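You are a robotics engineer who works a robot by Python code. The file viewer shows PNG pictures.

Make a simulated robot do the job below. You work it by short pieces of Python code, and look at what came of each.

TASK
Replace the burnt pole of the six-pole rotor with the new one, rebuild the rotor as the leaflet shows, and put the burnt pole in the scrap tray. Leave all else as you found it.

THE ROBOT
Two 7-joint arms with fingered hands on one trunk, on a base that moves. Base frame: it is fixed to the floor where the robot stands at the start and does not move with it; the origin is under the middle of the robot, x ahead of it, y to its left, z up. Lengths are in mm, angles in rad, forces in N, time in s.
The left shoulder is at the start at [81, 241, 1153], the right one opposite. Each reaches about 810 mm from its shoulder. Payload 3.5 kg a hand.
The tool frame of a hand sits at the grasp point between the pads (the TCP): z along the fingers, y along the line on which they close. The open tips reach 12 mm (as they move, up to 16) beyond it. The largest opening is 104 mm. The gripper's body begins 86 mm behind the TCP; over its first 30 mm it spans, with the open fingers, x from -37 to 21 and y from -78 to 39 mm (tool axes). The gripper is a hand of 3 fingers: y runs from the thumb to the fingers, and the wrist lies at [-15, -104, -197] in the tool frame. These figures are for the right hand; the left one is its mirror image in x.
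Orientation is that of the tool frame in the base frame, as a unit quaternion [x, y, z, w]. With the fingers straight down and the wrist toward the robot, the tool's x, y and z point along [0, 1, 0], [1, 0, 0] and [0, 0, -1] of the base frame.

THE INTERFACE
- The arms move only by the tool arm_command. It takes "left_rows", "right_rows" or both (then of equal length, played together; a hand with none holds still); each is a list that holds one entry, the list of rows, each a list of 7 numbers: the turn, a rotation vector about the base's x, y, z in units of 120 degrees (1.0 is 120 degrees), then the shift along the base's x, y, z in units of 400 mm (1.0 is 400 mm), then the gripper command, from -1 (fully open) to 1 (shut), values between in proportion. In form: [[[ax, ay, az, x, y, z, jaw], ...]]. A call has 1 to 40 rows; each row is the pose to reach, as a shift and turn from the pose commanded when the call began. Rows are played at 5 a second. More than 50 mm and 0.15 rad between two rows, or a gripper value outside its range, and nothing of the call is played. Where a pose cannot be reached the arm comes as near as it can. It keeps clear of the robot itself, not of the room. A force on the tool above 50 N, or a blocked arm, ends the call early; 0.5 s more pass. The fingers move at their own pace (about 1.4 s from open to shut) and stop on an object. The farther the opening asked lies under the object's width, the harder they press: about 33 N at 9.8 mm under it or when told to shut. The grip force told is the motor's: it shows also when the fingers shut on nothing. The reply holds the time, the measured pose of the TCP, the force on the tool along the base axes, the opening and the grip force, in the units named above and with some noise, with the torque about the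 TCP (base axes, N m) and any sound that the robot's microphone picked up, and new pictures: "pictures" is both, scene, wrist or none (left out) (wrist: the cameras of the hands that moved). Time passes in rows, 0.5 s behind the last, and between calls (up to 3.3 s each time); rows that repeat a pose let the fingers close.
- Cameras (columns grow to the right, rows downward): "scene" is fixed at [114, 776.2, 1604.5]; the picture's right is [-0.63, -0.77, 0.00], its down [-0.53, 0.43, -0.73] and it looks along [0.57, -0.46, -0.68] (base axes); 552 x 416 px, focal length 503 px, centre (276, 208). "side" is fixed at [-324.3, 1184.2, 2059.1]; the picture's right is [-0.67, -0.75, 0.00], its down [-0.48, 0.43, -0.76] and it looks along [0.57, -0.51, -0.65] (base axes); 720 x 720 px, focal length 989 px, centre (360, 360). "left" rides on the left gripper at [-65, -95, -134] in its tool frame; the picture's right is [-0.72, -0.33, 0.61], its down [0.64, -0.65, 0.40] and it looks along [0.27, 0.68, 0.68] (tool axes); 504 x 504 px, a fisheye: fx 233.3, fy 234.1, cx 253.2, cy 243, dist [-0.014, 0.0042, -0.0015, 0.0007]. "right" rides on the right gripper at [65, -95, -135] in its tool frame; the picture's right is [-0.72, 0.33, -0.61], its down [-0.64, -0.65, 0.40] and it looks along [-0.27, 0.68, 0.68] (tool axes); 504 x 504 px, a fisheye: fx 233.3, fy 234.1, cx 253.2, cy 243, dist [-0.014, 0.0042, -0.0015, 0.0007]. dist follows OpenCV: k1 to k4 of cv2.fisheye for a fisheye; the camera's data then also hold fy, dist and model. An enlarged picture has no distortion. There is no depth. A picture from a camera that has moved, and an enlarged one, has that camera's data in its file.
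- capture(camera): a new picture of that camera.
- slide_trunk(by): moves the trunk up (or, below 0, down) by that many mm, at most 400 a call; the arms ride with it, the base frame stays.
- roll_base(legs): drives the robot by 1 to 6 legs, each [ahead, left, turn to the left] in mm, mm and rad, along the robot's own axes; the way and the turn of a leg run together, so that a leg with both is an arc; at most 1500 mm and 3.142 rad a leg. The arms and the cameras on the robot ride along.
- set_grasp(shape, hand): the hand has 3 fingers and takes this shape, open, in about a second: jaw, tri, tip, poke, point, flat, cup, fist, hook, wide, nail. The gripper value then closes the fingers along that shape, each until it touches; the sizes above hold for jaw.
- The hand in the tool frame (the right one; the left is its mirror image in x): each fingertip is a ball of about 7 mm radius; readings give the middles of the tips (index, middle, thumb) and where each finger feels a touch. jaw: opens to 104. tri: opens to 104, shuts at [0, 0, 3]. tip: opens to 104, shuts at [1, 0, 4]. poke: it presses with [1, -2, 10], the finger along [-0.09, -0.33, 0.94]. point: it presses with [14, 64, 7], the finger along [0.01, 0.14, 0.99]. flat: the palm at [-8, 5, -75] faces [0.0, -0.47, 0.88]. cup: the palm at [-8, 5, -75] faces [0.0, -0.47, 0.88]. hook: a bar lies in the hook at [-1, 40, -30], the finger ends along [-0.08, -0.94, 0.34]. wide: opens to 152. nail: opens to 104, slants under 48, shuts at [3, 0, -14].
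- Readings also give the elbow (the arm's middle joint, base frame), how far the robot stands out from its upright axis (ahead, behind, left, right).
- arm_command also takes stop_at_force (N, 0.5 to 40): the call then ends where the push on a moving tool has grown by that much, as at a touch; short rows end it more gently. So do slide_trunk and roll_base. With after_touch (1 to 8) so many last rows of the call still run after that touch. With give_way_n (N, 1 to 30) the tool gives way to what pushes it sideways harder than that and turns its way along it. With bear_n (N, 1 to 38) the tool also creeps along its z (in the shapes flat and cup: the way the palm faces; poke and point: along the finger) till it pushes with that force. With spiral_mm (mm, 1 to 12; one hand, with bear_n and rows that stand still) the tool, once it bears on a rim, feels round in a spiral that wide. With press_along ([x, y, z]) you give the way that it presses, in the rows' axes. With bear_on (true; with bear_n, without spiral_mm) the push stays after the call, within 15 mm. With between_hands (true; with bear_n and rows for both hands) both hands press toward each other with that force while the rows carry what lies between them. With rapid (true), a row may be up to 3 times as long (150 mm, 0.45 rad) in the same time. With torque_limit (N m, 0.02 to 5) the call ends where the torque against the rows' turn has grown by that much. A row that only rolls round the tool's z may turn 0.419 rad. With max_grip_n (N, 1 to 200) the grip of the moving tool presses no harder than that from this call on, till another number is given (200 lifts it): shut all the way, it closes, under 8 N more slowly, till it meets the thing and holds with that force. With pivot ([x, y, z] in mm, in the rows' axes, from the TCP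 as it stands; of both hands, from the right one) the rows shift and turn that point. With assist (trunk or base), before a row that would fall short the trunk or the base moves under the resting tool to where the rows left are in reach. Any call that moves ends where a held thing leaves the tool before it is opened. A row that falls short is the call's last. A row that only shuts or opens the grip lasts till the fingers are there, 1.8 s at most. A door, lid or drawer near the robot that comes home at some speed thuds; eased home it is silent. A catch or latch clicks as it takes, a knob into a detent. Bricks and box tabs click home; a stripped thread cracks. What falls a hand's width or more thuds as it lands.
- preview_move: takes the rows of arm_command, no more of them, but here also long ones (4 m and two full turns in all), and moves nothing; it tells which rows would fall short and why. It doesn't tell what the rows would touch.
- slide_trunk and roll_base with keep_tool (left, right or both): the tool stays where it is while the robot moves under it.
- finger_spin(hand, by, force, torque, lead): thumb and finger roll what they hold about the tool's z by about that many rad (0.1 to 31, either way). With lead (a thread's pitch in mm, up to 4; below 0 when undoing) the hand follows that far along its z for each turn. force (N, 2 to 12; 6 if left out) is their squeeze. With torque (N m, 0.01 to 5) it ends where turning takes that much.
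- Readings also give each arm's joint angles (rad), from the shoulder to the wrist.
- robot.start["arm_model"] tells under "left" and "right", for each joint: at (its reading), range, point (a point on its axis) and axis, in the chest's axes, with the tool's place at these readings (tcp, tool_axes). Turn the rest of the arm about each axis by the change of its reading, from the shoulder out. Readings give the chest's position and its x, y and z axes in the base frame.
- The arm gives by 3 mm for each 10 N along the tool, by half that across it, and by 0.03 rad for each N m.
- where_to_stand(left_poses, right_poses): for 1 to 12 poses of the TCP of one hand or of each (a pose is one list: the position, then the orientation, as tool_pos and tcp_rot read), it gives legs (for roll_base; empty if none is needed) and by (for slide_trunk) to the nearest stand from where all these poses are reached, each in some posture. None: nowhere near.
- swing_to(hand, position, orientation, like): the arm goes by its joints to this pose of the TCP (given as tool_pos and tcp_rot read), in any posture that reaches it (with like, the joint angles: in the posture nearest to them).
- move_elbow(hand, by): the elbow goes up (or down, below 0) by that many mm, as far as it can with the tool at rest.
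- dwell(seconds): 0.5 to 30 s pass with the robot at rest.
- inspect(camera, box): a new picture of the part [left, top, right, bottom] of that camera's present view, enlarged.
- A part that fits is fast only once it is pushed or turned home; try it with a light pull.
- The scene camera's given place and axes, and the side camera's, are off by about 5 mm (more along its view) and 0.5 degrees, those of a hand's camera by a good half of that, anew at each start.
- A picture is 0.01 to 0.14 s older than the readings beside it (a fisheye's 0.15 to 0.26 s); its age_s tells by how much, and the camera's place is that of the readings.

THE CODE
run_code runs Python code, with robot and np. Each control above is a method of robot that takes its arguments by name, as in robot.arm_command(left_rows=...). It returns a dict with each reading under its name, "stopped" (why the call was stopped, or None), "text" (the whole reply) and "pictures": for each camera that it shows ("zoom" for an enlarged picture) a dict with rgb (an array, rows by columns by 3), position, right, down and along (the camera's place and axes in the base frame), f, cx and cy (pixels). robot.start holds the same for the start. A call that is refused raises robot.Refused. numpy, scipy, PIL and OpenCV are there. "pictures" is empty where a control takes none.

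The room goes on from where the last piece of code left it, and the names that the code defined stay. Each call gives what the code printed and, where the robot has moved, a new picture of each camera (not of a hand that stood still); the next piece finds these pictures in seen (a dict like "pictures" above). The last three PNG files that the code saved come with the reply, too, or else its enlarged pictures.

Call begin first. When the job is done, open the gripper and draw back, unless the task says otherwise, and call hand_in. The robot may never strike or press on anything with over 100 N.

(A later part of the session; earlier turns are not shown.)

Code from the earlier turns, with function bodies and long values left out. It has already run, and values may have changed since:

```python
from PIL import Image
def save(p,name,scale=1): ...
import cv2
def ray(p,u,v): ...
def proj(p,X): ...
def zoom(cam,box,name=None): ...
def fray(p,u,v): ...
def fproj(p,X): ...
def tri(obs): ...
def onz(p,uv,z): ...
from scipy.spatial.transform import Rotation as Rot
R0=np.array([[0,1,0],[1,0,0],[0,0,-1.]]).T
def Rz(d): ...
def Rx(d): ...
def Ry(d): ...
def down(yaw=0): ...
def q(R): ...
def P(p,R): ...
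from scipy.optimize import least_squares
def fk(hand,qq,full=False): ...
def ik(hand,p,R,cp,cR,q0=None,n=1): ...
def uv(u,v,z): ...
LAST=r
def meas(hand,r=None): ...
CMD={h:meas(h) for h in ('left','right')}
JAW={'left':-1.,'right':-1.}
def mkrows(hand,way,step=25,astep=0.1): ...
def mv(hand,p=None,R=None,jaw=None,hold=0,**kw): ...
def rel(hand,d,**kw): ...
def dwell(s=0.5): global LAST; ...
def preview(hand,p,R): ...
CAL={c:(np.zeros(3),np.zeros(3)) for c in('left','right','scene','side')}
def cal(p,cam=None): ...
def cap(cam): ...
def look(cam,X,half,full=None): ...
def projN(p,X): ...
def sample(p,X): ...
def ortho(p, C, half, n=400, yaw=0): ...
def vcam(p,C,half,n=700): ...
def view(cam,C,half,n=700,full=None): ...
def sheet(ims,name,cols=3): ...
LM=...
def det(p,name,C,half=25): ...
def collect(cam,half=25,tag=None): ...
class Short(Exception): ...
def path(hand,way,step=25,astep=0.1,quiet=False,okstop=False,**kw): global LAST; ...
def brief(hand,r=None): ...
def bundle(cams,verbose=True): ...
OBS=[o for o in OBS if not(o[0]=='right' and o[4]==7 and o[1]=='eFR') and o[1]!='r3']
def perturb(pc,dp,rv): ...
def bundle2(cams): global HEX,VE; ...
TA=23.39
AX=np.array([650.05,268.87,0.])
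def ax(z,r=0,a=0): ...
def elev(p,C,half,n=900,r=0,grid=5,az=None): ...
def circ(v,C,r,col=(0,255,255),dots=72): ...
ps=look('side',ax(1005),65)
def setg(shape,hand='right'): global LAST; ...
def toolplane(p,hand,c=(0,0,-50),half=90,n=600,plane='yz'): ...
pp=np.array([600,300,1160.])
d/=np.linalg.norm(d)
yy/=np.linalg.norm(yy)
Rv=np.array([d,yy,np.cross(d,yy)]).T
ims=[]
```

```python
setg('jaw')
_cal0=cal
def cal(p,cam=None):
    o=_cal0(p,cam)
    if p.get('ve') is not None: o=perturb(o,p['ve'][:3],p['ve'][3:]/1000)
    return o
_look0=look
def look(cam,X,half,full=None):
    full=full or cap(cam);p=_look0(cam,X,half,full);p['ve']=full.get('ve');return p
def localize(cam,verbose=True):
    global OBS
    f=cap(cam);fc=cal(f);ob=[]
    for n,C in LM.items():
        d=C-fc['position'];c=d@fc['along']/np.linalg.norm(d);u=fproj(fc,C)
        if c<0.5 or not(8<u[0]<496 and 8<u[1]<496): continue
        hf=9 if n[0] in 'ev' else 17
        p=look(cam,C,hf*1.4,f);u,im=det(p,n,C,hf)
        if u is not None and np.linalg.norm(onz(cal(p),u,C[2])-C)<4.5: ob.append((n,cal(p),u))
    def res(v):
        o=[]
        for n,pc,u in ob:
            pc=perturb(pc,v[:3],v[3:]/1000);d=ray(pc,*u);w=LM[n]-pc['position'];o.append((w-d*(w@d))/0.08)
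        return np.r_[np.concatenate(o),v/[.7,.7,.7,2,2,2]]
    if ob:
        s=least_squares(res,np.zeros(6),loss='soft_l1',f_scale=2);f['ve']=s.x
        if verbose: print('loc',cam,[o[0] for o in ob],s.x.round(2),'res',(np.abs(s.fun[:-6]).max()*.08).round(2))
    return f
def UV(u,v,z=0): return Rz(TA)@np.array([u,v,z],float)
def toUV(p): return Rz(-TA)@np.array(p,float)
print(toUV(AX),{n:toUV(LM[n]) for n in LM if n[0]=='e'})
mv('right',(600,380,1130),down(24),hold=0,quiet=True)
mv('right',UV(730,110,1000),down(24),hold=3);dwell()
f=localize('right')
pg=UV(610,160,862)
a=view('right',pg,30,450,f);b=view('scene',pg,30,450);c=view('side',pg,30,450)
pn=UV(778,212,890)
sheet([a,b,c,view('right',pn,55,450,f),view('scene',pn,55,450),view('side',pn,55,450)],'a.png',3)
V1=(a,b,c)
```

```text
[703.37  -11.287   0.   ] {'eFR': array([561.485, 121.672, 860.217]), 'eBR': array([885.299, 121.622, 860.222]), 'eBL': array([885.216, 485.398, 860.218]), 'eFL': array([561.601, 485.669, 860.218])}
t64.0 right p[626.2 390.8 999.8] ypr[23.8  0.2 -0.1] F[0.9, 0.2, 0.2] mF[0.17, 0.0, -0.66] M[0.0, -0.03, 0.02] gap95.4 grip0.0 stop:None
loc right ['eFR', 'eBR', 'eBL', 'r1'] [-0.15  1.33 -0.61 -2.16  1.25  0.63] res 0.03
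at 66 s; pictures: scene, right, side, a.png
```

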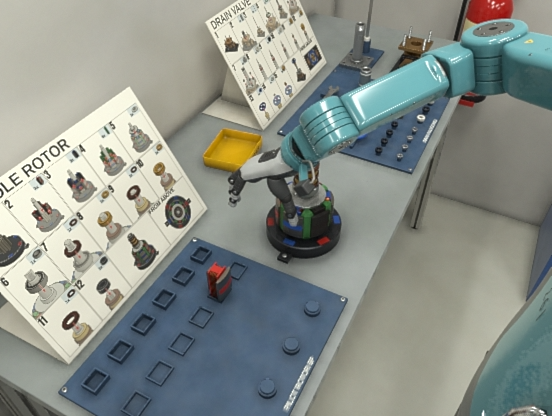

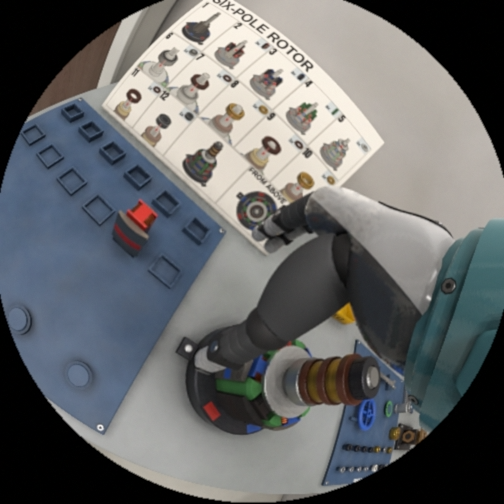

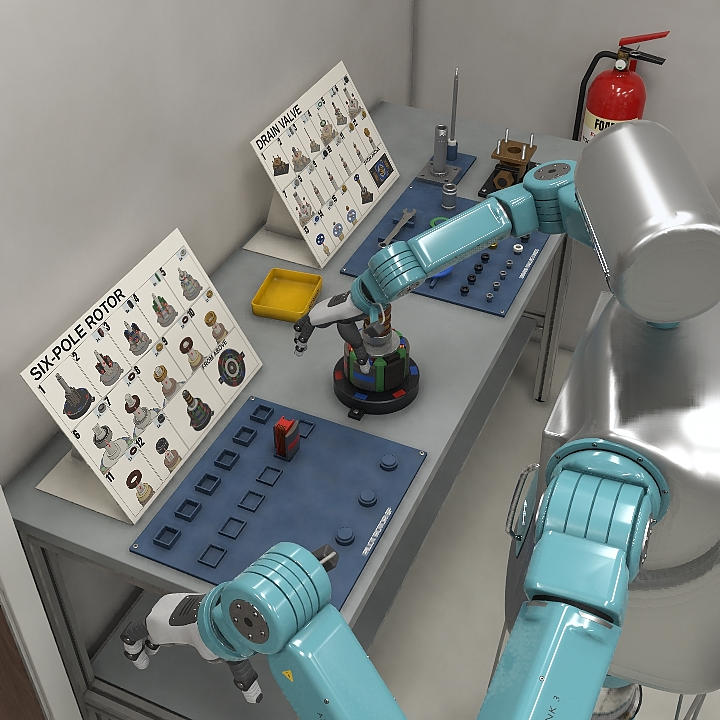

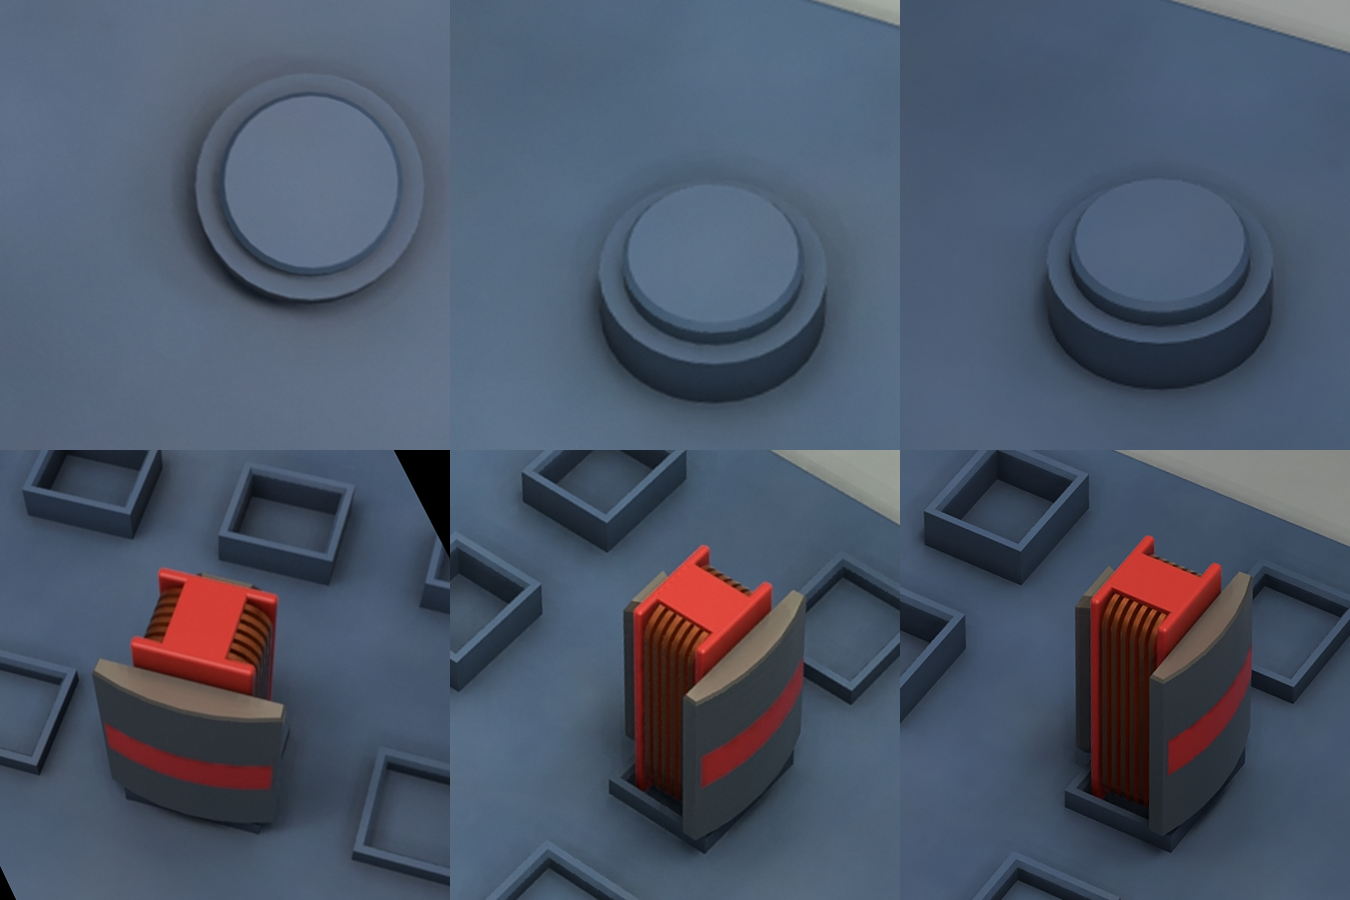

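```python
print(LAST['right_fingertips'],LAST['right_finger_gap'])
a,b,c=V1
X,e=tri([(a,(311,182)),(b,(713.5-450,253)),(c,(1160-900,238.5))]);print('peg top',toUV(X),e)
for nm,uvv in dict(step=(310,186.5),).items(): pass
ims=[]
for cam,ff in (('scene',None),('side',None)):
    p=look(cam,X,30,ff);ims.append(elev(p,X*[1,1,0]+[0,0,863],18,450,r=15,grid=2))
sheet(ims,'a.png')
va,vb,vc=view('right',pn+[0,0,10],40,700,f),view('scene',pn+[0,0,10],40,700),view('side',pn+[0,0,10],40,700)
sheet([va,vb],'b.png')
```

```text
[[5.6, 58.9, 2.9], [-10.7, 58.4, 3.4], [0.3, -60.1, 0.7]] 95.4
peg top [601.451 168.585 871.   ] [0.2, 0.2, 0.1]
at 69 s; pictures: a.png, b.png
```

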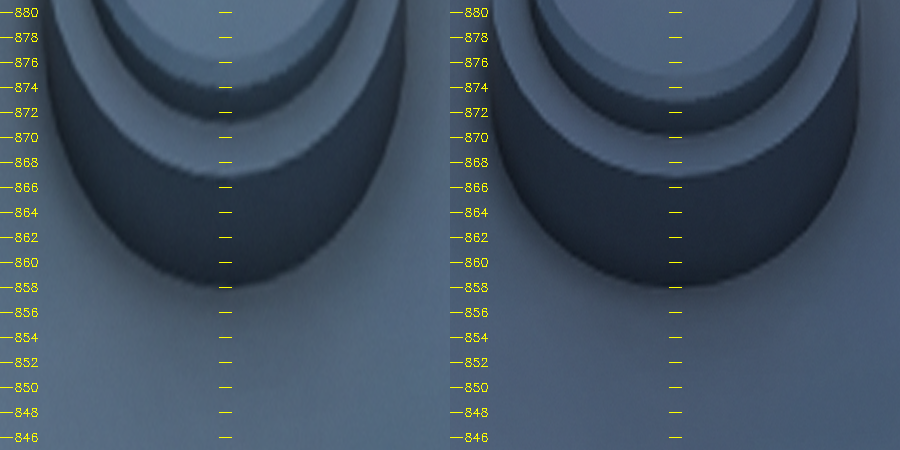

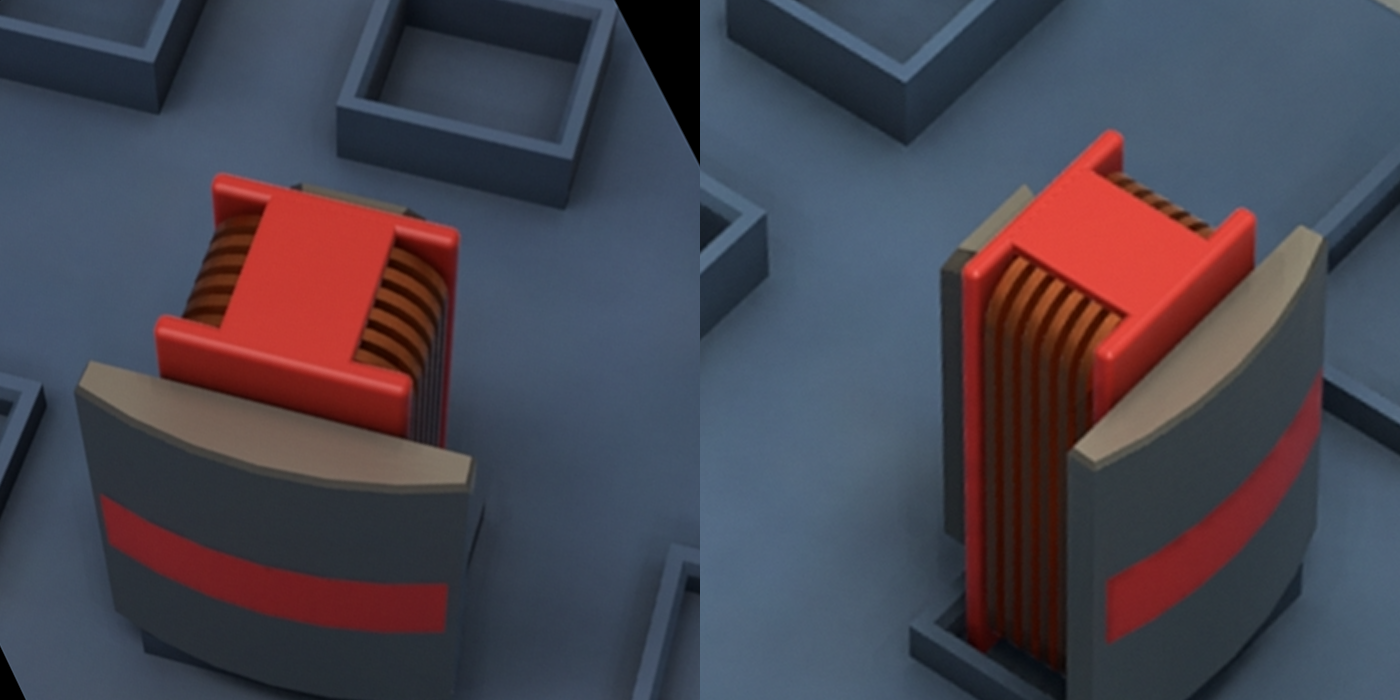

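```python
for nm,(p1,p2) in dict(shL=((91,361),(371,451)),shR=((472,455),(603,225)),cIL=((272,197),(314,245)),cIR=((395,227),(409,173)),cOL=((221,328),(428,315)),cOR=((353,361),(508,239)),dL=((301,184),(256,250)),dR=((407,207),(325,186)),fOL=((161,319),(401,352)),fOR=((408,378),(548,213)),fIL=((218,177),(270,266)),fIR=((455,232),(417,134))).items():
    X,e=tri([(va,p1),(vb,p2)]);print(nm,toUV(X).round(1),e)
def orthoUV(p,u,v,z,half,n=900,grid=10):
    im=ortho(p,UV(u,v,z),half,n,TA).copy();k=n/2/half
    for uu in np.arange(np.ceil((u-half)/grid)*grid,u+half,grid):
        y=int(n/2-(uu-u)*k);cv2.putText(im,'%g'%uu,(2,y+4),0,.4,(255,255,0),1)
        for vv in np.arange(np.ceil((v-half)/grid)*grid,v+half,grid):
            x=int(n/2-(vv-v)*k);cv2.circle(im,(x,y),1,(255,255,0),-1)
    for vv in np.arange(np.ceil((v-half)/grid)*grid,v+half,grid): cv2.putText(im,'%g'%vv,(int(n/2-(vv-v)*k)-12,12),0,.4,(255,255,0),1)
    return im
p=look('scene',UV(820,190,868),95)
Image.fromarray(orthoUV(p,820,190,870,70,980)).save('a.png')
p=look('scene',UV(601,300,868),90)
Image.fromarray(orthoUV(p,601,300,871,70,980)).save('b.png')
```

```text
shL [757.4 234.3 919.2] [0.1, 0.1]
shR [756.9 193.1 920.3] [0.2, 0.2]
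cIL [776.8 220.3 927.6] [0.4, 0.4]
cIR [774.6 206.6 929.7] [1.0, 1.0]
cOL [760.3 220.5 927.4] [0.0, 0.0]
cOR [760.  206.4 927.8] [0.1, 0.1]
dL [785.4 219.8 919.4] [0.0, 0.0]
dR [785.2 207.7 919.9] [0.2, 0.2]
fOL [759.3 226.6 927.7] [0.2, 0.2]
fOR [759.2 200.6 927.9] [0.4, 0.4]
fIL [777.8 226.4 928.2] [0.1, 0.1]
fIR [777.6 200.7 928.1] [0.3, 0.3]
at 73 s; pictures: a.png, b.png
```

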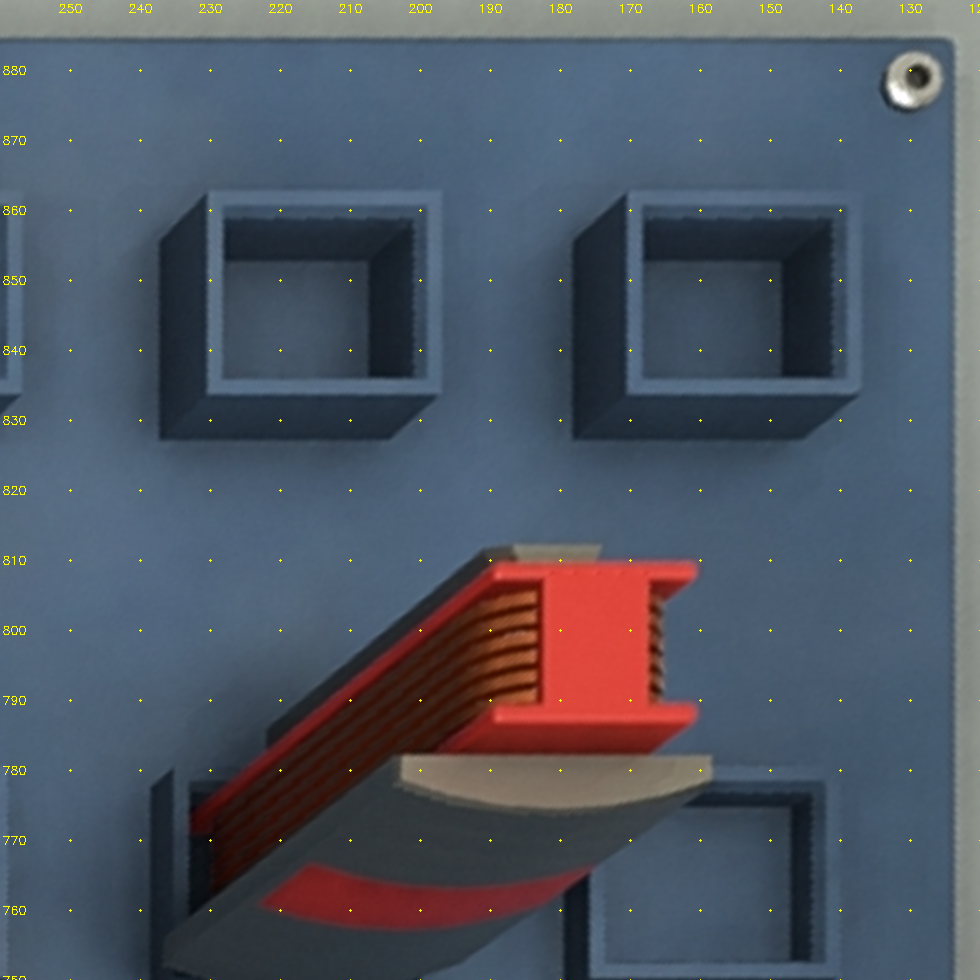

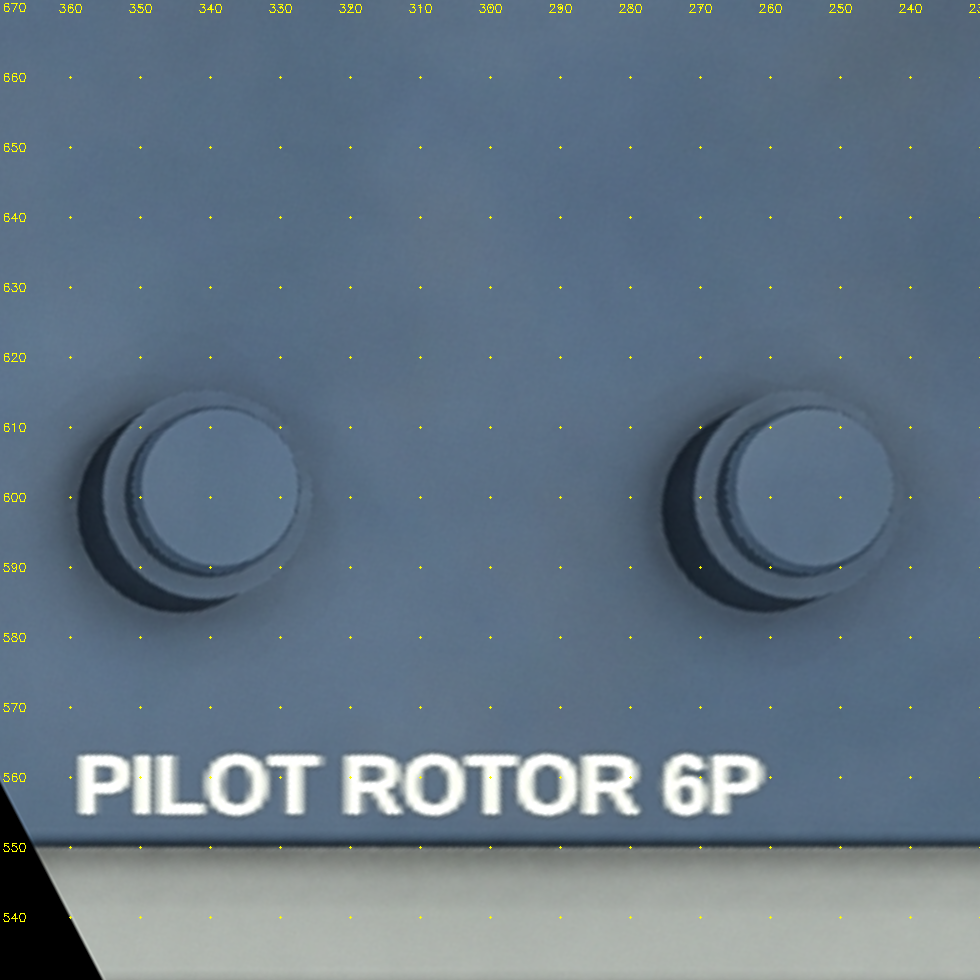

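```python
def J(gap): return float(np.clip(1-gap/52.,-1,1))
def settle(hand='right',tol=0.15,n=3,p=None,R=None):
    # make the measured pose equal the wanted one (free air only)
    p=CMD[hand][0].copy() if p is None else np.array(p,float);R=CMD[hand][1].copy() if R is None else R
    for i in range(n):
        m,Rm=meas(hand);e=p-m;er=Rot.from_matrix(R@Rm.T).as_rotvec()
        if np.linalg.norm(e)<tol and np.linalg.norm(er)<0.003: break
        if np.linalg.norm(e)>6: raise Short('settle far %s'%e)
        CMD[hand]=(m,Rm);mv(hand,p,R,hold=2,quiet=True)
    CMD[hand]=(p,R)
def tips(hand='right'):
    t,R=meas(hand);return t+np.array(LAST[hand+'_fingertips'])@R.T
OC=np.array([-1.5,-0.5,3.5])
def gp(C,R,oc=None): return np.array(C,float)-R@(OC if oc is None else oc)
mv('right',UV(730,110,1090),quiet=True)
R=down(0)
mv('right',gp(ax(1075),R),R,J(60),hold=3);settle();brief('right');print(LAST['right_fingertips'],tips()-AX)
f=localize('right')
vs=[view(c,ax(1060),55,500,ff) for c,ff in(('right',f),('scene',None),('side',None))]
for v in vs:
    for t in tips():
        u=projN(v,t);cv2.circle(v['rgb'],(int(u[0]),int(u[1])),int(7*v['f']/np.linalg.norm(t-v['position'])),(255,0,0),1)
    circ(v,ax(1045.5),19)
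sheet(vs,'a.png')
```

```text
t77.7 right p[ 649.6  269.9 1077.7] ypr[-0.   0.3 -0.2] F[1.2, -0.5, -0.4] mF[0.0, -0.06, 0.2] M[0.02, 0.03, -0.01] gap58.5 grip0.0 stop:None
t79.8 right p[ 651.2  268.7 1077.8] ypr[ 0.  -0.3  0. ] F[0.5, -0.6, 0.4] mF[0.14, -0.45, 0.13] M[0.0, 0.0, 0.03] gap58.5 grip0.1 stop:None
[[5.5, 37.7, 4.4], [-10.4, 38.3, 4.3], [0.0, -37.3, 2.4]] [[  38.874    5.33  1073.613]
 [  39.474  -10.57  1073.717]
 [ -36.136   -0.17  1075.189]]
loc right ['eBR', 'vF', 'b0', 'r1'] [-0.21  0.11 -0.17  1.89  1.94  0.16] res 0.04
at 80 s; pictures: scene, right, side, a.png
```

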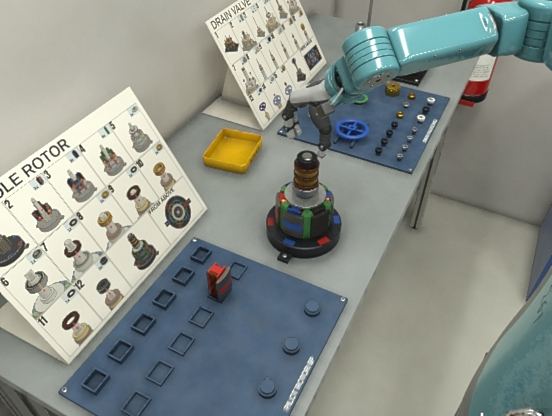

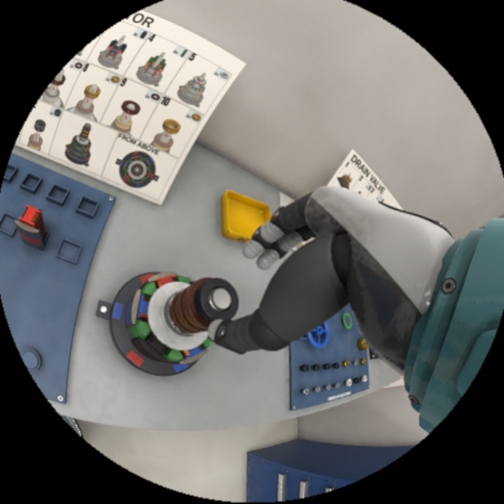

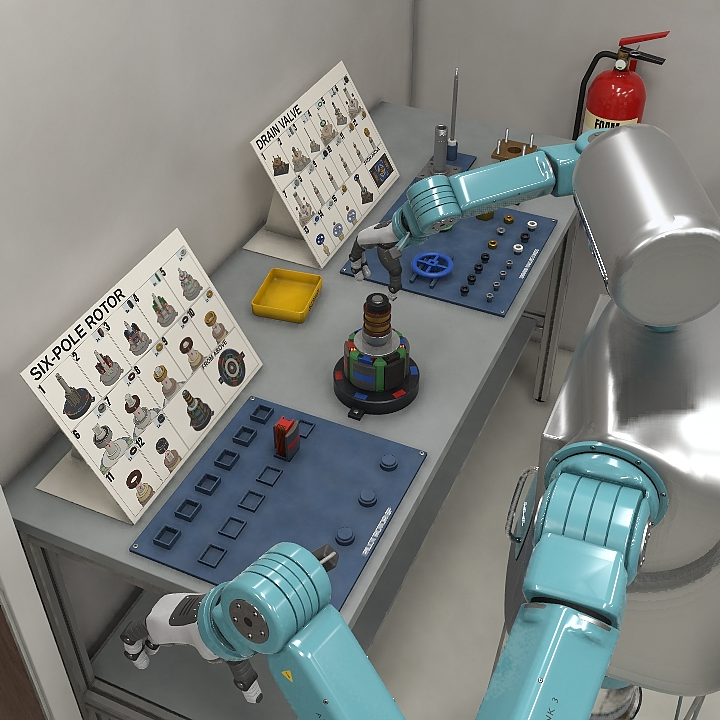

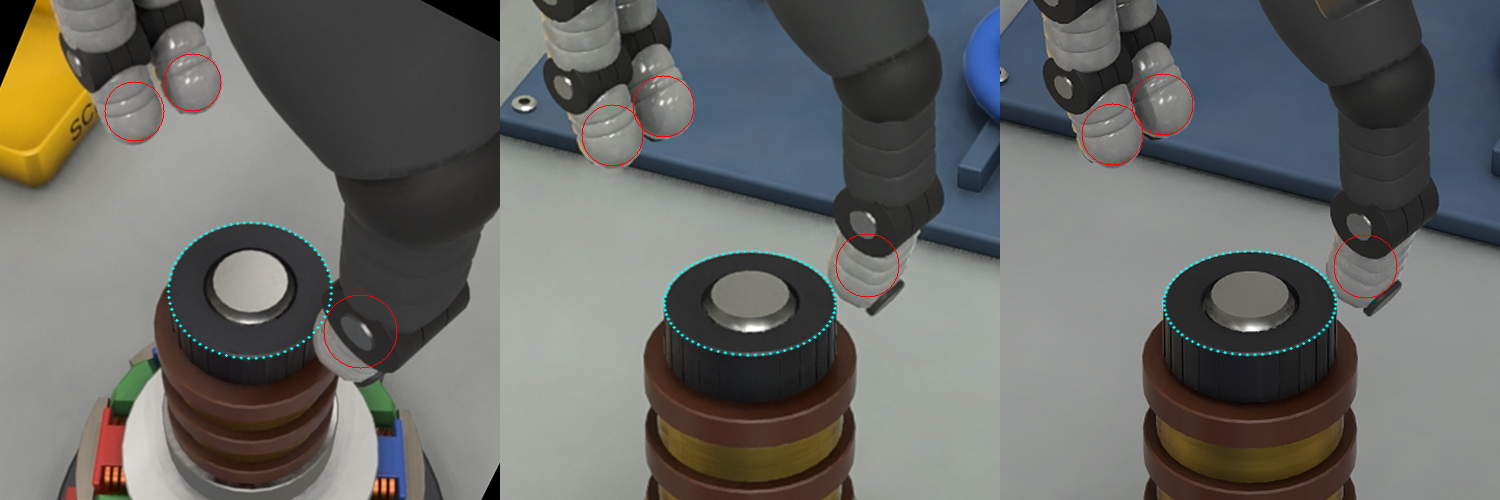

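```python
def ypr(R): return Rot.from_matrix(R@R0.T).as_euler('ZYX',degrees=True)
p00=CMD['right'][0].copy();m00=meas('right')[0]
for axn in range(3):
    for s in [.5,.5,.5,.5,-.5,-.5,-.5,-.5,-.5,-.5,.5,.5]:
        d=np.zeros(3);d[axn]=s;rel('right',d,hold=1,quiet=True);m,Rm=meas('right');print((CMD['right'][0]-p00),(m-m00),ypr(Rm).round(2),LAST['chest position'])
    print()
```

```text
[0.5 0.  0. ] [1.3 0.4 0.2] [ 0.   -0.32  0.  ] [62.4, 389.0, 1322.2]
[1. 0. 0.] [1.3 0.4 0.2] [ 0.   -0.32  0.  ] [62.4, 389.0, 1322.2]
[1.5 0.  0. ] [1.1 0.7 0.6] [ 0.   -0.32  0.  ] [62.4, 388.9, 1322.2]
[2. 0. 0.] [ 1.5  1.  -0.1] [ 0.   -0.32  0.  ] [62.5, 389.0, 1322.2]
[1.5 0.  0. ] [-0.2  0.7  0.2] [ 0.   -0.32  0.  ] [62.4, 388.9, 1322.2]
[1. 0. 0.] [-0.2  0.5  0. ] [ 0.   -0.32  0.  ] [62.4, 388.9, 1322.2]
[0.5 0.  0. ] [ 0.9  1.8 -0.3] [ 0.   -0.32  0.  ] [62.4, 389.0, 1322.2]
[0. 0. 0.] [ 0.8  2.  -0.4] [ 0.   -0.32  0.  ] [62.4, 389.0, 1322.2]
[-0.5  0.   0. ] [ 1.   1.7 -0.2] [ 0.   -0.32  0.  ] [62.4, 389.0, 1322.2]
[-1.  0.  0.] [ 1.   1.6 -0.3] [ 0.   -0.32  0.  ] [62.4, 389.0, 1322.2]
[-0.5  0.   0. ] [ 1.   1.6 -0.3] [ 0.   -0.32  0.  ] [62.4, 389.0, 1322.2]
[0. 0. 0.] [-0.8  1.   0.5] [ 0.   -0.32  0.  ] [62.4, 388.9, 1322.2]

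[0.  0.5 0. ] [-0.1  2.5  1.1] [ 0.   -0.32  0.  ] [62.4, 388.9, 1322.2]
[0. 1. 0.] [-0.3  2.6  0.9] [ 0.   -0.32  0.  ] [62.4, 389.0, 1322.2]
[0.  1.5 0. ] [-0.4  3.   0.7] [ 0.   -0.32  0.  ] [62.4, 389.0, 1322.2]
[0. 2. 0.] [-0.4  3.1  0.6] [ 0.   -0.32  0.  ] [62.4, 389.0, 1322.2]
[0.  1.5 0. ] [-0.4  3.   0.6] [ 0.   -0.32  0.  ] [62.4, 389.0, 1322.2]
[0. 1. 0.] [-0.5  2.4  1.3] [ 0.   -0.32  0.  ] [62.3, 388.9, 1322.2]
[0.  0.5 0. ] [-0.4  2.4  1.3] [ 0.   -0.32  0.  ] [62.4, 388.9, 1322.2]
[0. 0. 0.] [0.5 0.6 3. ] [ 0.   -0.32  0.  ] [62.4, 388.9, 1322.2]
[ 0.  -0.5  0. ] [0.4 0.5 2.9] [ 0.   -0.32  0.  ] [62.4, 388.9, 1322.2]
[ 0. -1.  0.] [0.5 0.5 2.9] [ 0.   -0.32  0.  ] [62.4, 388.9, 1322.2]
[ 0.  -0.5  0. ] [0.5 0.5 2.9] [ 0.   -0.32  0.  ] [62.4, 389.0, 1322.2]
[0. 0. 0.] [0.5 0.5 2.9] [ 0.   -0.32  0.  ] [62.4, 389.0, 1322.2]

[0.  0.  0.5] [0.5 0.5 2.9] [ 0.   -0.32  0.  ] [62.4, 389.0, 1322.2]
[0. 0. 1.] [-0.2  1.1  1.8] [ 0.   -0.32  0.  ] [62.4, 389.0, 1322.2]
[0.  0.  1.5] [-0.1  1.   1.9] [ 0.   -0.32  0.  ] [62.4, 389.0, 1322.2]
[0. 0. 2.] [-0.1  1.   1.9] [ 0.   -0.32  0.  ] [62.4, 389.0, 1322.2]
[0.  0.  1.5] [-0.1  1.   1.9] [ 0.   -0.32  0.  ] [62.4, 389.0, 1322.2]
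[0. 0. 1.] [-0.1  1.   1.9] [ 0.   -0.32  0.  ] [62.4, 389.0, 1322.2]
[0.  0.  0.5] [0.  0.2 0.8] [ 0.   -0.32  0.  ] [62.4, 389.0, 1322.2]
[0. 0. 0.] [-0.1  0.3  0.7] [ 0.   -0.32  0.  ] [62.4, 389.0, 1322.2]
[ 0.   0.  -0.5] [0.8 0.4 0.3] [ 0.   -0.32  0.  ] [62.4, 389.0, 1322.2]
[ 0.  0. -1.] [0.7 0.4 0.1] [ 0.   -0.32  0.  ] [62.4, 389.0, 1322.2]
[ 0.   0.  -0.5] [0.7 0.5 0.1] [ 0.   -0.32  0.  ] [62.4, 389.0, 1322.2]
[0. 0. 0.] [0.7 0.4 0.2] [ 0.   -0.32  0.  ] [62.4, 389.0, 1322.2]
at 98 s; pictures: scene, side
```

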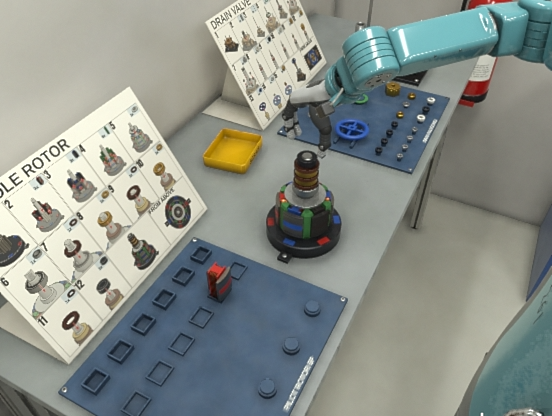

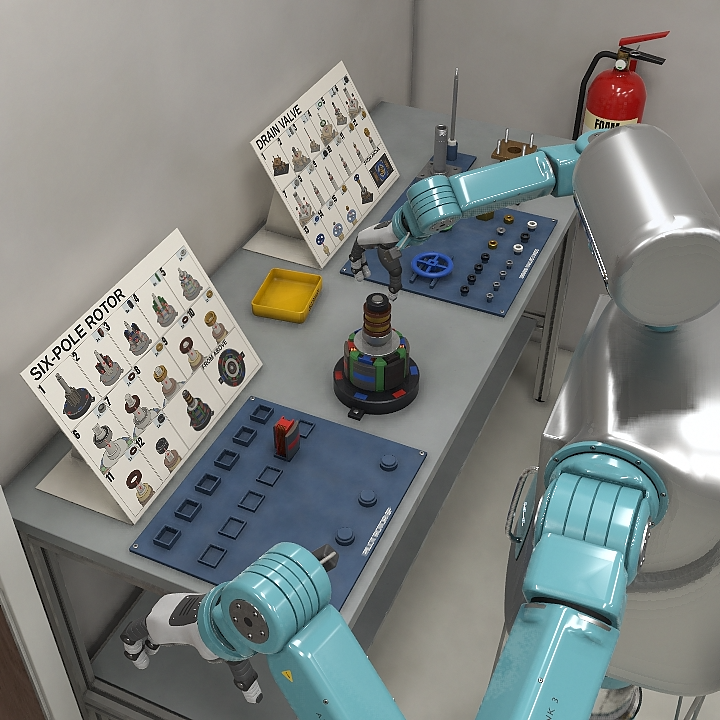

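```python
t0=tips()[0];fs=cap('scene');ref=None
for axn,ss in ((0,[0,.5,.5,.5,.5,.5,-.5,-.5,-.5,-.5,-.5]),(2,[.5,.5,.5,.5,-.5,-.5,-.5,-.5])):
  for s in ss:
    d=np.zeros(3);d[axn]=s;rel('right',d,hold=2,quiet=True);m,Rm=meas('right')
    v=view('scene',t0+[0,0,15],20,400,fs);g=cv2.cvtColor(v['rgb'],cv2.COLOR_RGB2GRAY)
    if ref is None: ref=g[100:300,110:260].copy();m00=m;p00=CMD['right'][0].copy()
    c=cv2.matchTemplate(g,ref,cv2.TM_CCOEFF_NORMED);i,j=np.unravel_index(c.argmax(),c.shape)
    pr=lambda x:np.array([x@v['right'],x@v['down']]).round(2)
    print('cmd',pr(CMD['right'][0]-p00),'read',pr(m-m00),'seen',np.array([j-110,i-100])*.1,LAST['right_joint angles'],LAST['right_fingertips'][0])
```

```text
cmd [0. 0.] read [0. 0.] seen [0. 0.] [1.426, 1.138, -1.487, 1.943, 0.827, -1.321, 1.333] [5.5, 37.7, 4.4]
cmd [-0.33 -0.21] read [0. 0.] seen [0. 0.] [1.426, 1.138, -1.487, 1.943, 0.827, -1.321, 1.333] [5.5, 37.7, 4.4]
cmd [-0.66 -0.42] read [ 0.6  -0.53] seen [-1.2 -0.5] [1.426, 1.134, -1.487, 1.936, 0.827, -1.319, 1.33] [5.5, 37.7, 4.4]
cmd [-0.99 -0.63] read [ 0.68 -0.56] seen [-1.  -0.6] [1.426, 1.134, -1.487, 1.936, 0.827, -1.319, 1.33] [5.5, 37.7, 4.4]
cmd [-1.32 -0.84] read [-1.96 -0.5 ] seen [-2.  -0.6] [1.426, 1.133, -1.485, 1.932, 0.827, -1.319, 1.328] [5.5, 37.7, 4.4]
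cmd [-1.65 -1.06] read [-2.79 -0.6 ] seen [-2.1 -1.2] [1.426, 1.133, -1.485, 1.93, 0.829, -1.318, 1.325] [5.5, 37.7, 4.4]
cmd [-1.32 -0.84] read [-1.99 -1.17] seen [-2.  -1.3] [1.426, 1.133, -1.485, 1.932, 0.829, -1.319, 1.326] [5.5, 37.7, 4.4]
cmd [-0.99 -0.63] read [-1.83 -1.16] seen [-1.8 -1.2] [1.426, 1.133, -1.485, 1.932, 0.829, -1.319, 1.326] [5.5, 37.7, 4.4]
cmd [-0.66 -0.42] read [ 0.59 -0.05] seen [-0.7 -0.7] [1.424, 1.136, -1.485, 1.939, 0.827, -1.321, 1.33] [5.5, 37.7, 4.4]
cmd [-0.33 -0.21] read [ 0.67 -0.17] seen [-0.7 -0.7] [1.424, 1.136, -1.485, 1.939, 0.827, -1.321, 1.33] [5.5, 37.7, 4.4]
cmd [0. 0.] read [-0.62  1.3 ] seen [-0.6 -0.2] [1.424, 1.134, -1.484, 1.941, 0.827, -1.323, 1.332] [5.5, 37.7, 4.4]
cmd [ 0.   -0.41] read [ 0.86 -0.28] seen [-0.7 -0.8] [1.426, 1.134, -1.484, 1.943, 0.829, -1.326, 1.332] [5.5, 37.7, 4.4]
cmd [ 0.   -0.83] read [ 0.94 -0.39] seen [-0.6 -1. ] [1.426, 1.136, -1.484, 1.943, 0.829, -1.325, 1.332] [5.5, 37.7, 4.4]
cmd [ 0.   -1.24] read [-0.96 -0.98] seen [-0.7 -1.7] [1.428, 1.136, -1.482, 1.943, 0.831, -1.328, 1.33] [5.5, 37.7, 4.4]
cmd [ 0.   -1.65] read [-0.95 -1.15] seen [-0.6 -1.8] [1.428, 1.136, -1.482, 1.943, 0.831, -1.328, 1.33] [5.5, 37.7, 4.4]
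cmd [ 0.   -1.24] read [-0.95 -1.15] seen [-0.6 -1.8] [1.428, 1.136, -1.482, 1.943, 0.831, -1.328, 1.33] [5.5, 37.7, 4.4]
cmd [ 0.   -0.83] read [ 0.27 -0.22] seen [-0.6 -1. ] [1.426, 1.136, -1.482, 1.943, 0.829, -1.326, 1.33] [5.5, 37.7, 4.4]
cmd [ 0.   -0.41] read [ 0.26 -0.06] seen [-0.6 -0.9] [1.426, 1.136, -1.482, 1.943, 0.829, -1.326, 1.33] [5.5, 37.7, 4.4]
cmd [0. 0.] read [-0.28 -0.41] seen [-0.6 -0.2] [1.424, 1.134, -1.484, 1.941, 0.826, -1.325, 1.332] [5.5, 37.7, 4.4]
at 112 s; pictures: scene, side, 376_zoom.png, 378_zoom.png, 380_zoom.png
```

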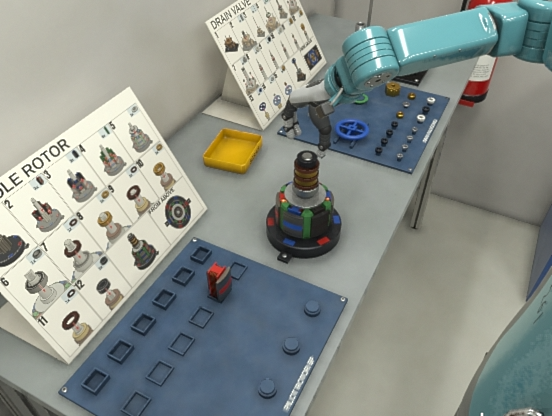

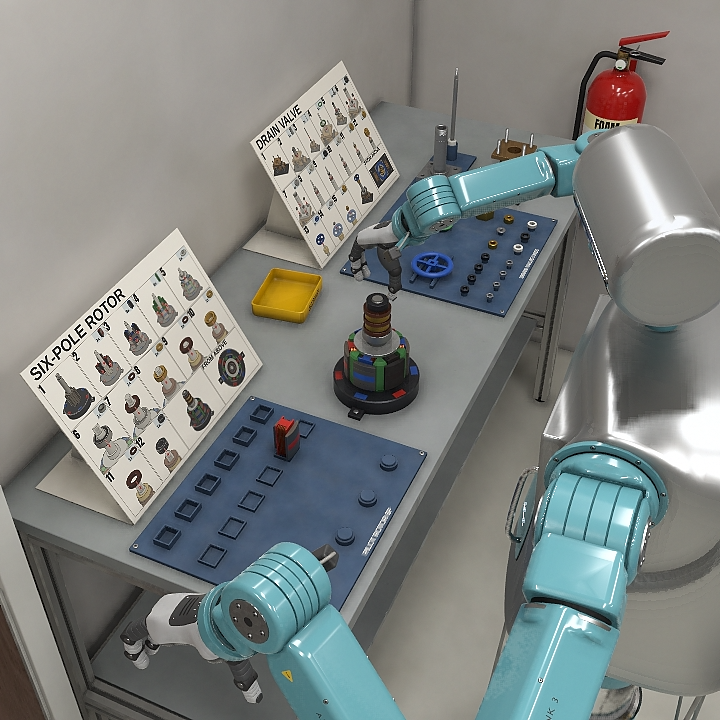

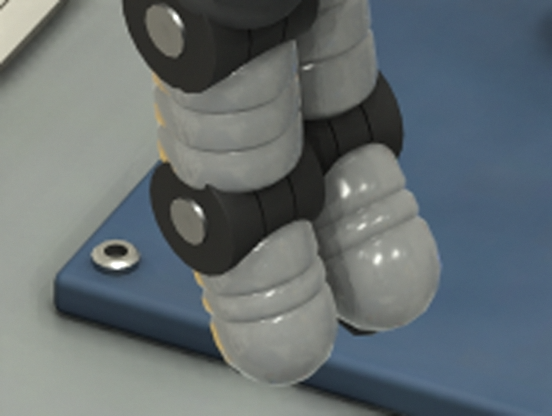

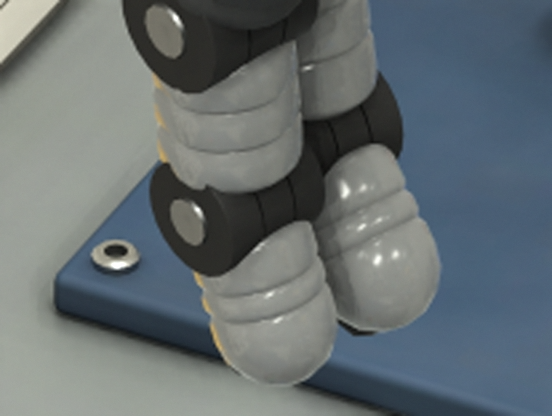

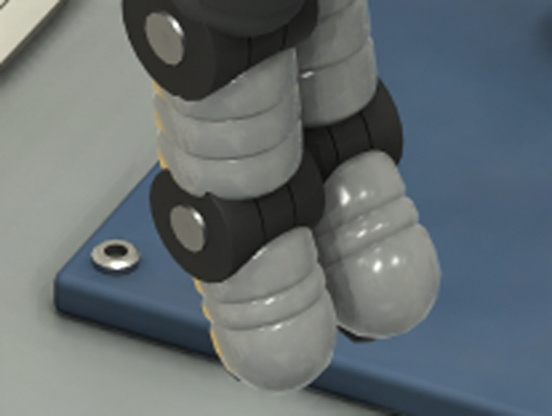

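```python
CAMT={}
def truepose(hand='right',f=None,verbose=False):
    f=f or localize(hand,verbose)
    if f.get('ve') is None: return None
    if hand not in CAMT:
        t,R=meas(hand);p=_cal0(f);CAMT[hand]=(R.T@(p['position']-t),R.T@np.array([p['right'],p['down'],p['along']]).T)
    pc=cal(f);B=np.array([pc['right'],pc['down'],pc['along']]).T;c,Q=CAMT[hand];R=B@Q.T
    U,_,V=np.linalg.svd(R);R=U@V
    return pc['position']-R@c,R
# mount in the tool frame, averaged over a few readings
acc=[]
for d in ([0,0,6],[5,0,0],[0,5,0],[-5,-5,4],[0,0,-5],[0,0,-5]):
    rel('right',d,R=down(np.random.uniform(-3,3)),hold=2,quiet=True);dwell();f=localize('right',False);t,R=meas('right');p=_cal0(f)
    acc.append((R.T@(p['position']-t),R.T@np.array([p['right'],p['down'],p['along']]).T,f,CMD['right'],t))
CAMT['right']=(np.mean([a[0] for a in acc],0),Rot.from_matrix([a[1] for a in acc]).mean().as_matrix());print(CAMT['right'],np.std([a[0] for a in acc],0))
for a in acc:
    t,R=truepose('right',a[2]);print('true-cmd',t-a[3][0],np.degrees(Rot.from_matrix(R@a[3][1].T).as_rotvec()),'read-cmd',a[4]-a[3][0])
def sync(hand='right'):
    tp=truepose(hand)
    if tp is not None:
        print('sync',(tp[0]-CMD[hand][0]).round(2),np.degrees(Rot.from_matrix(tp[1]@CMD[hand][1].T).as_rotvec()).round(2));CMD[hand]=tp
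    else: print('sync failed')
sync()
sheet([a[2] for a in acc[:1]],'a.png')
```

```text
(array([  61.829,  -91.605, -132.911]), array([[-0.718, -0.642, -0.268],
       [ 0.327, -0.652,  0.684],
       [-0.615,  0.403,  0.678]])) [0.857 0.329 0.834]
true-cmd [-0.201 -0.564 -0.617] [-0.086 -0.268  0.332] read-cmd [ 0.05 -1.17 -1.8 ]
true-cmd [ 0.508 -0.454 -0.244] [-0.087 -0.27   0.102] read-cmd [0.15 0.33 0.9 ]
true-cmd [ 0.274 -1.082 -0.181] [-0.065 -0.178 -0.033] read-cmd [ 1.15 -0.77  0.  ]
true-cmd [ 0.434 -0.885 -0.042] [-0.105 -0.298 -0.051] read-cmd [ 1.25 -0.97 -0.8 ]
true-cmd [ 0.268 -1.24  -0.073] [-0.079 -0.188 -0.158] read-cmd [ 0.45 -1.57  0.3 ]
true-cmd [ 0.048 -1.043 -0.36 ] [-0.092 -0.225 -0.122] read-cmd [ 0.45 -0.47  0.8 ]
sync [ 0.05 -1.04 -0.36] [-0.09 -0.22 -0.12]
at 119 s; pictures: scene, side, a.png
```

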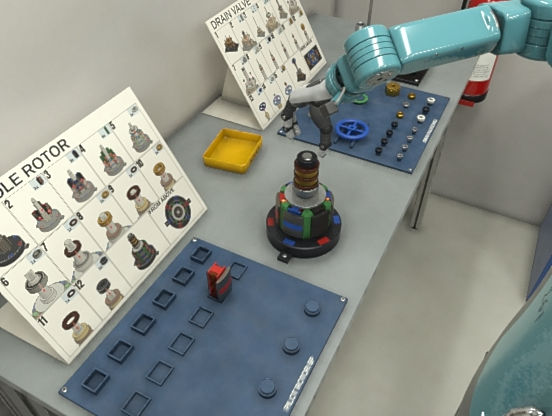

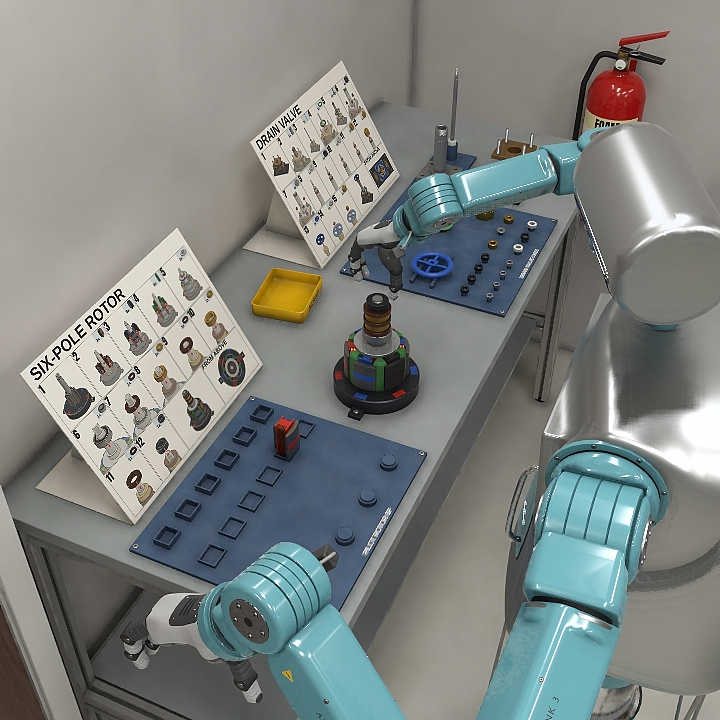

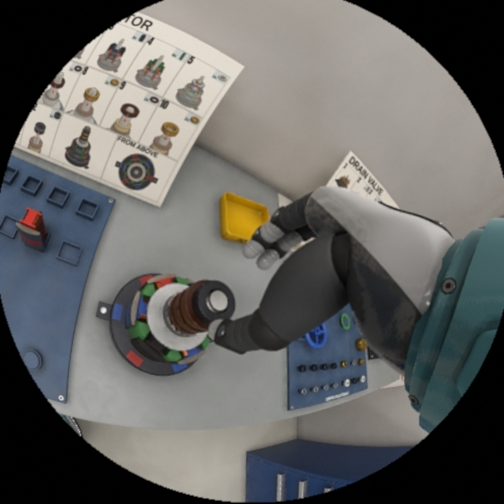

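```python
CAMT['right']=(np.array([62.0,-91.4,-132.7]),CAMT['right'][1])
R=down(-40)
mv('right',gp(ax(1065),R),R,J(56),hold=2);sync()
mv('right',gp(ax(1040),R),R,step=8,hold=3)
r=mv('right',jaw=J(20),hold=6,max_grip_n=20);print(r['text'])
vs=[view(c,ax(1040),50,500) for c in('right','scene','side')];sheet(vs,'a.png')
```

```text
t121.0 right p[ 651.3  270.  1068.1] ypr[-39.8  -0.2  -0.2] F[-0.3, 0.2, -0.8] mF[-0.13, -0.45, 0.22] M[-0.04, 0.03, -0.03] gap55.9 grip0.1 stop:None
sync [-1.25  0.91  0.32] [-0.13  0.14  0.14]
t122.5 right p[ 652.5  269.2 1043.8] ypr[-39.6  -0.1   0.2] F[-0.2, 0.0, 0.0] mF[-0.24, 0.14, 0.29] M[0.0, 0.0, -0.01] gap55.9 grip0.0 stop:None
t124.5 right p[ 652.5  269.6 1043.4] ypr[-39.6  -0.1   0.2] F[0.9, 0.0, -0.3] mF[-0.01, 0.49, 0.23] M[0.01, -0.01, -0.01] gap31.1 grip13.6 stop:None
    right_touch: [[4.4, 17.2, 3.4], [-10.2, 17.0, 3.8], [-0.6, -20.1, 3.3]]
t: 124.5
left_tool_pos: [179.4, 944.5, 1197.5]
left_tcp_rot: [0.541, 0.841, 0.0, 0.0]
left_force: [0.9, -0.4, 0.7]
left_mean force: [-0.07, 0.02, -0.02]
left_moment: [-0.04, 0.02, 0.02]
left_finger_gap: 103.6
left_grip_force: 0.2
left_shape: jaw
left_fingertips: [[-5.8, 57.9, 3.4], [11.1, 58.7, 4.2], [0.7, -59.6, 1.8]]
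left_joint angles: [-0.042, 1.115, 0.726, 2.168, 1.258, -1.7, 0.269]
left_elbow: [-126.4, 873.8, 1208.3]
right_tool_pos: [652.5, 269.6, 1043.4]
right_tcp_rot: [0.905, 0.426, 0.002, 0.0]
right_force: [0.9, 0.0, -0.3]
right_mean force: [-0.01, 0.49, 0.23]
right_moment: [0.01, -0.01, -0.01]
right_finger_gap: 31.1
right_grip_force: 13.6
right_shape: jaw
right_fingertips: [[6.1, 20.3, 3.4], [-11.4, 21.2, 4.4], [-0.3, -25.7, 2.9]]
right_touch: [[4.4, 17.2, 3.4], [-10.2, 17.0, 3.8], [-0.6, -20.1, 3.3]]
right_joint angles: [1.349, 0.887, -1.48, 1.744, 0.784, -1.733, 1.958]
right_elbow: [455.9, 65.2, 1271.3]
right joints allow a turn about the tool's z of: [1.92, -3.316]
trunk travel left (down, up): [-420.0, 334.0]
robot x, y, heading: [46.2, 378.8, 0.427]
stands out: [544.0, 240.0, 588.0, 523.0]
chest position: [62.5, 388.6, 1326.5]
chest axes: [[0.9088, 0.414, -0.0514], [-0.4146, 0.91, 0.0], [0.0468, 0.0213, 0.9987]]
at 125 s; pictures: scene, right, side, a.png
```

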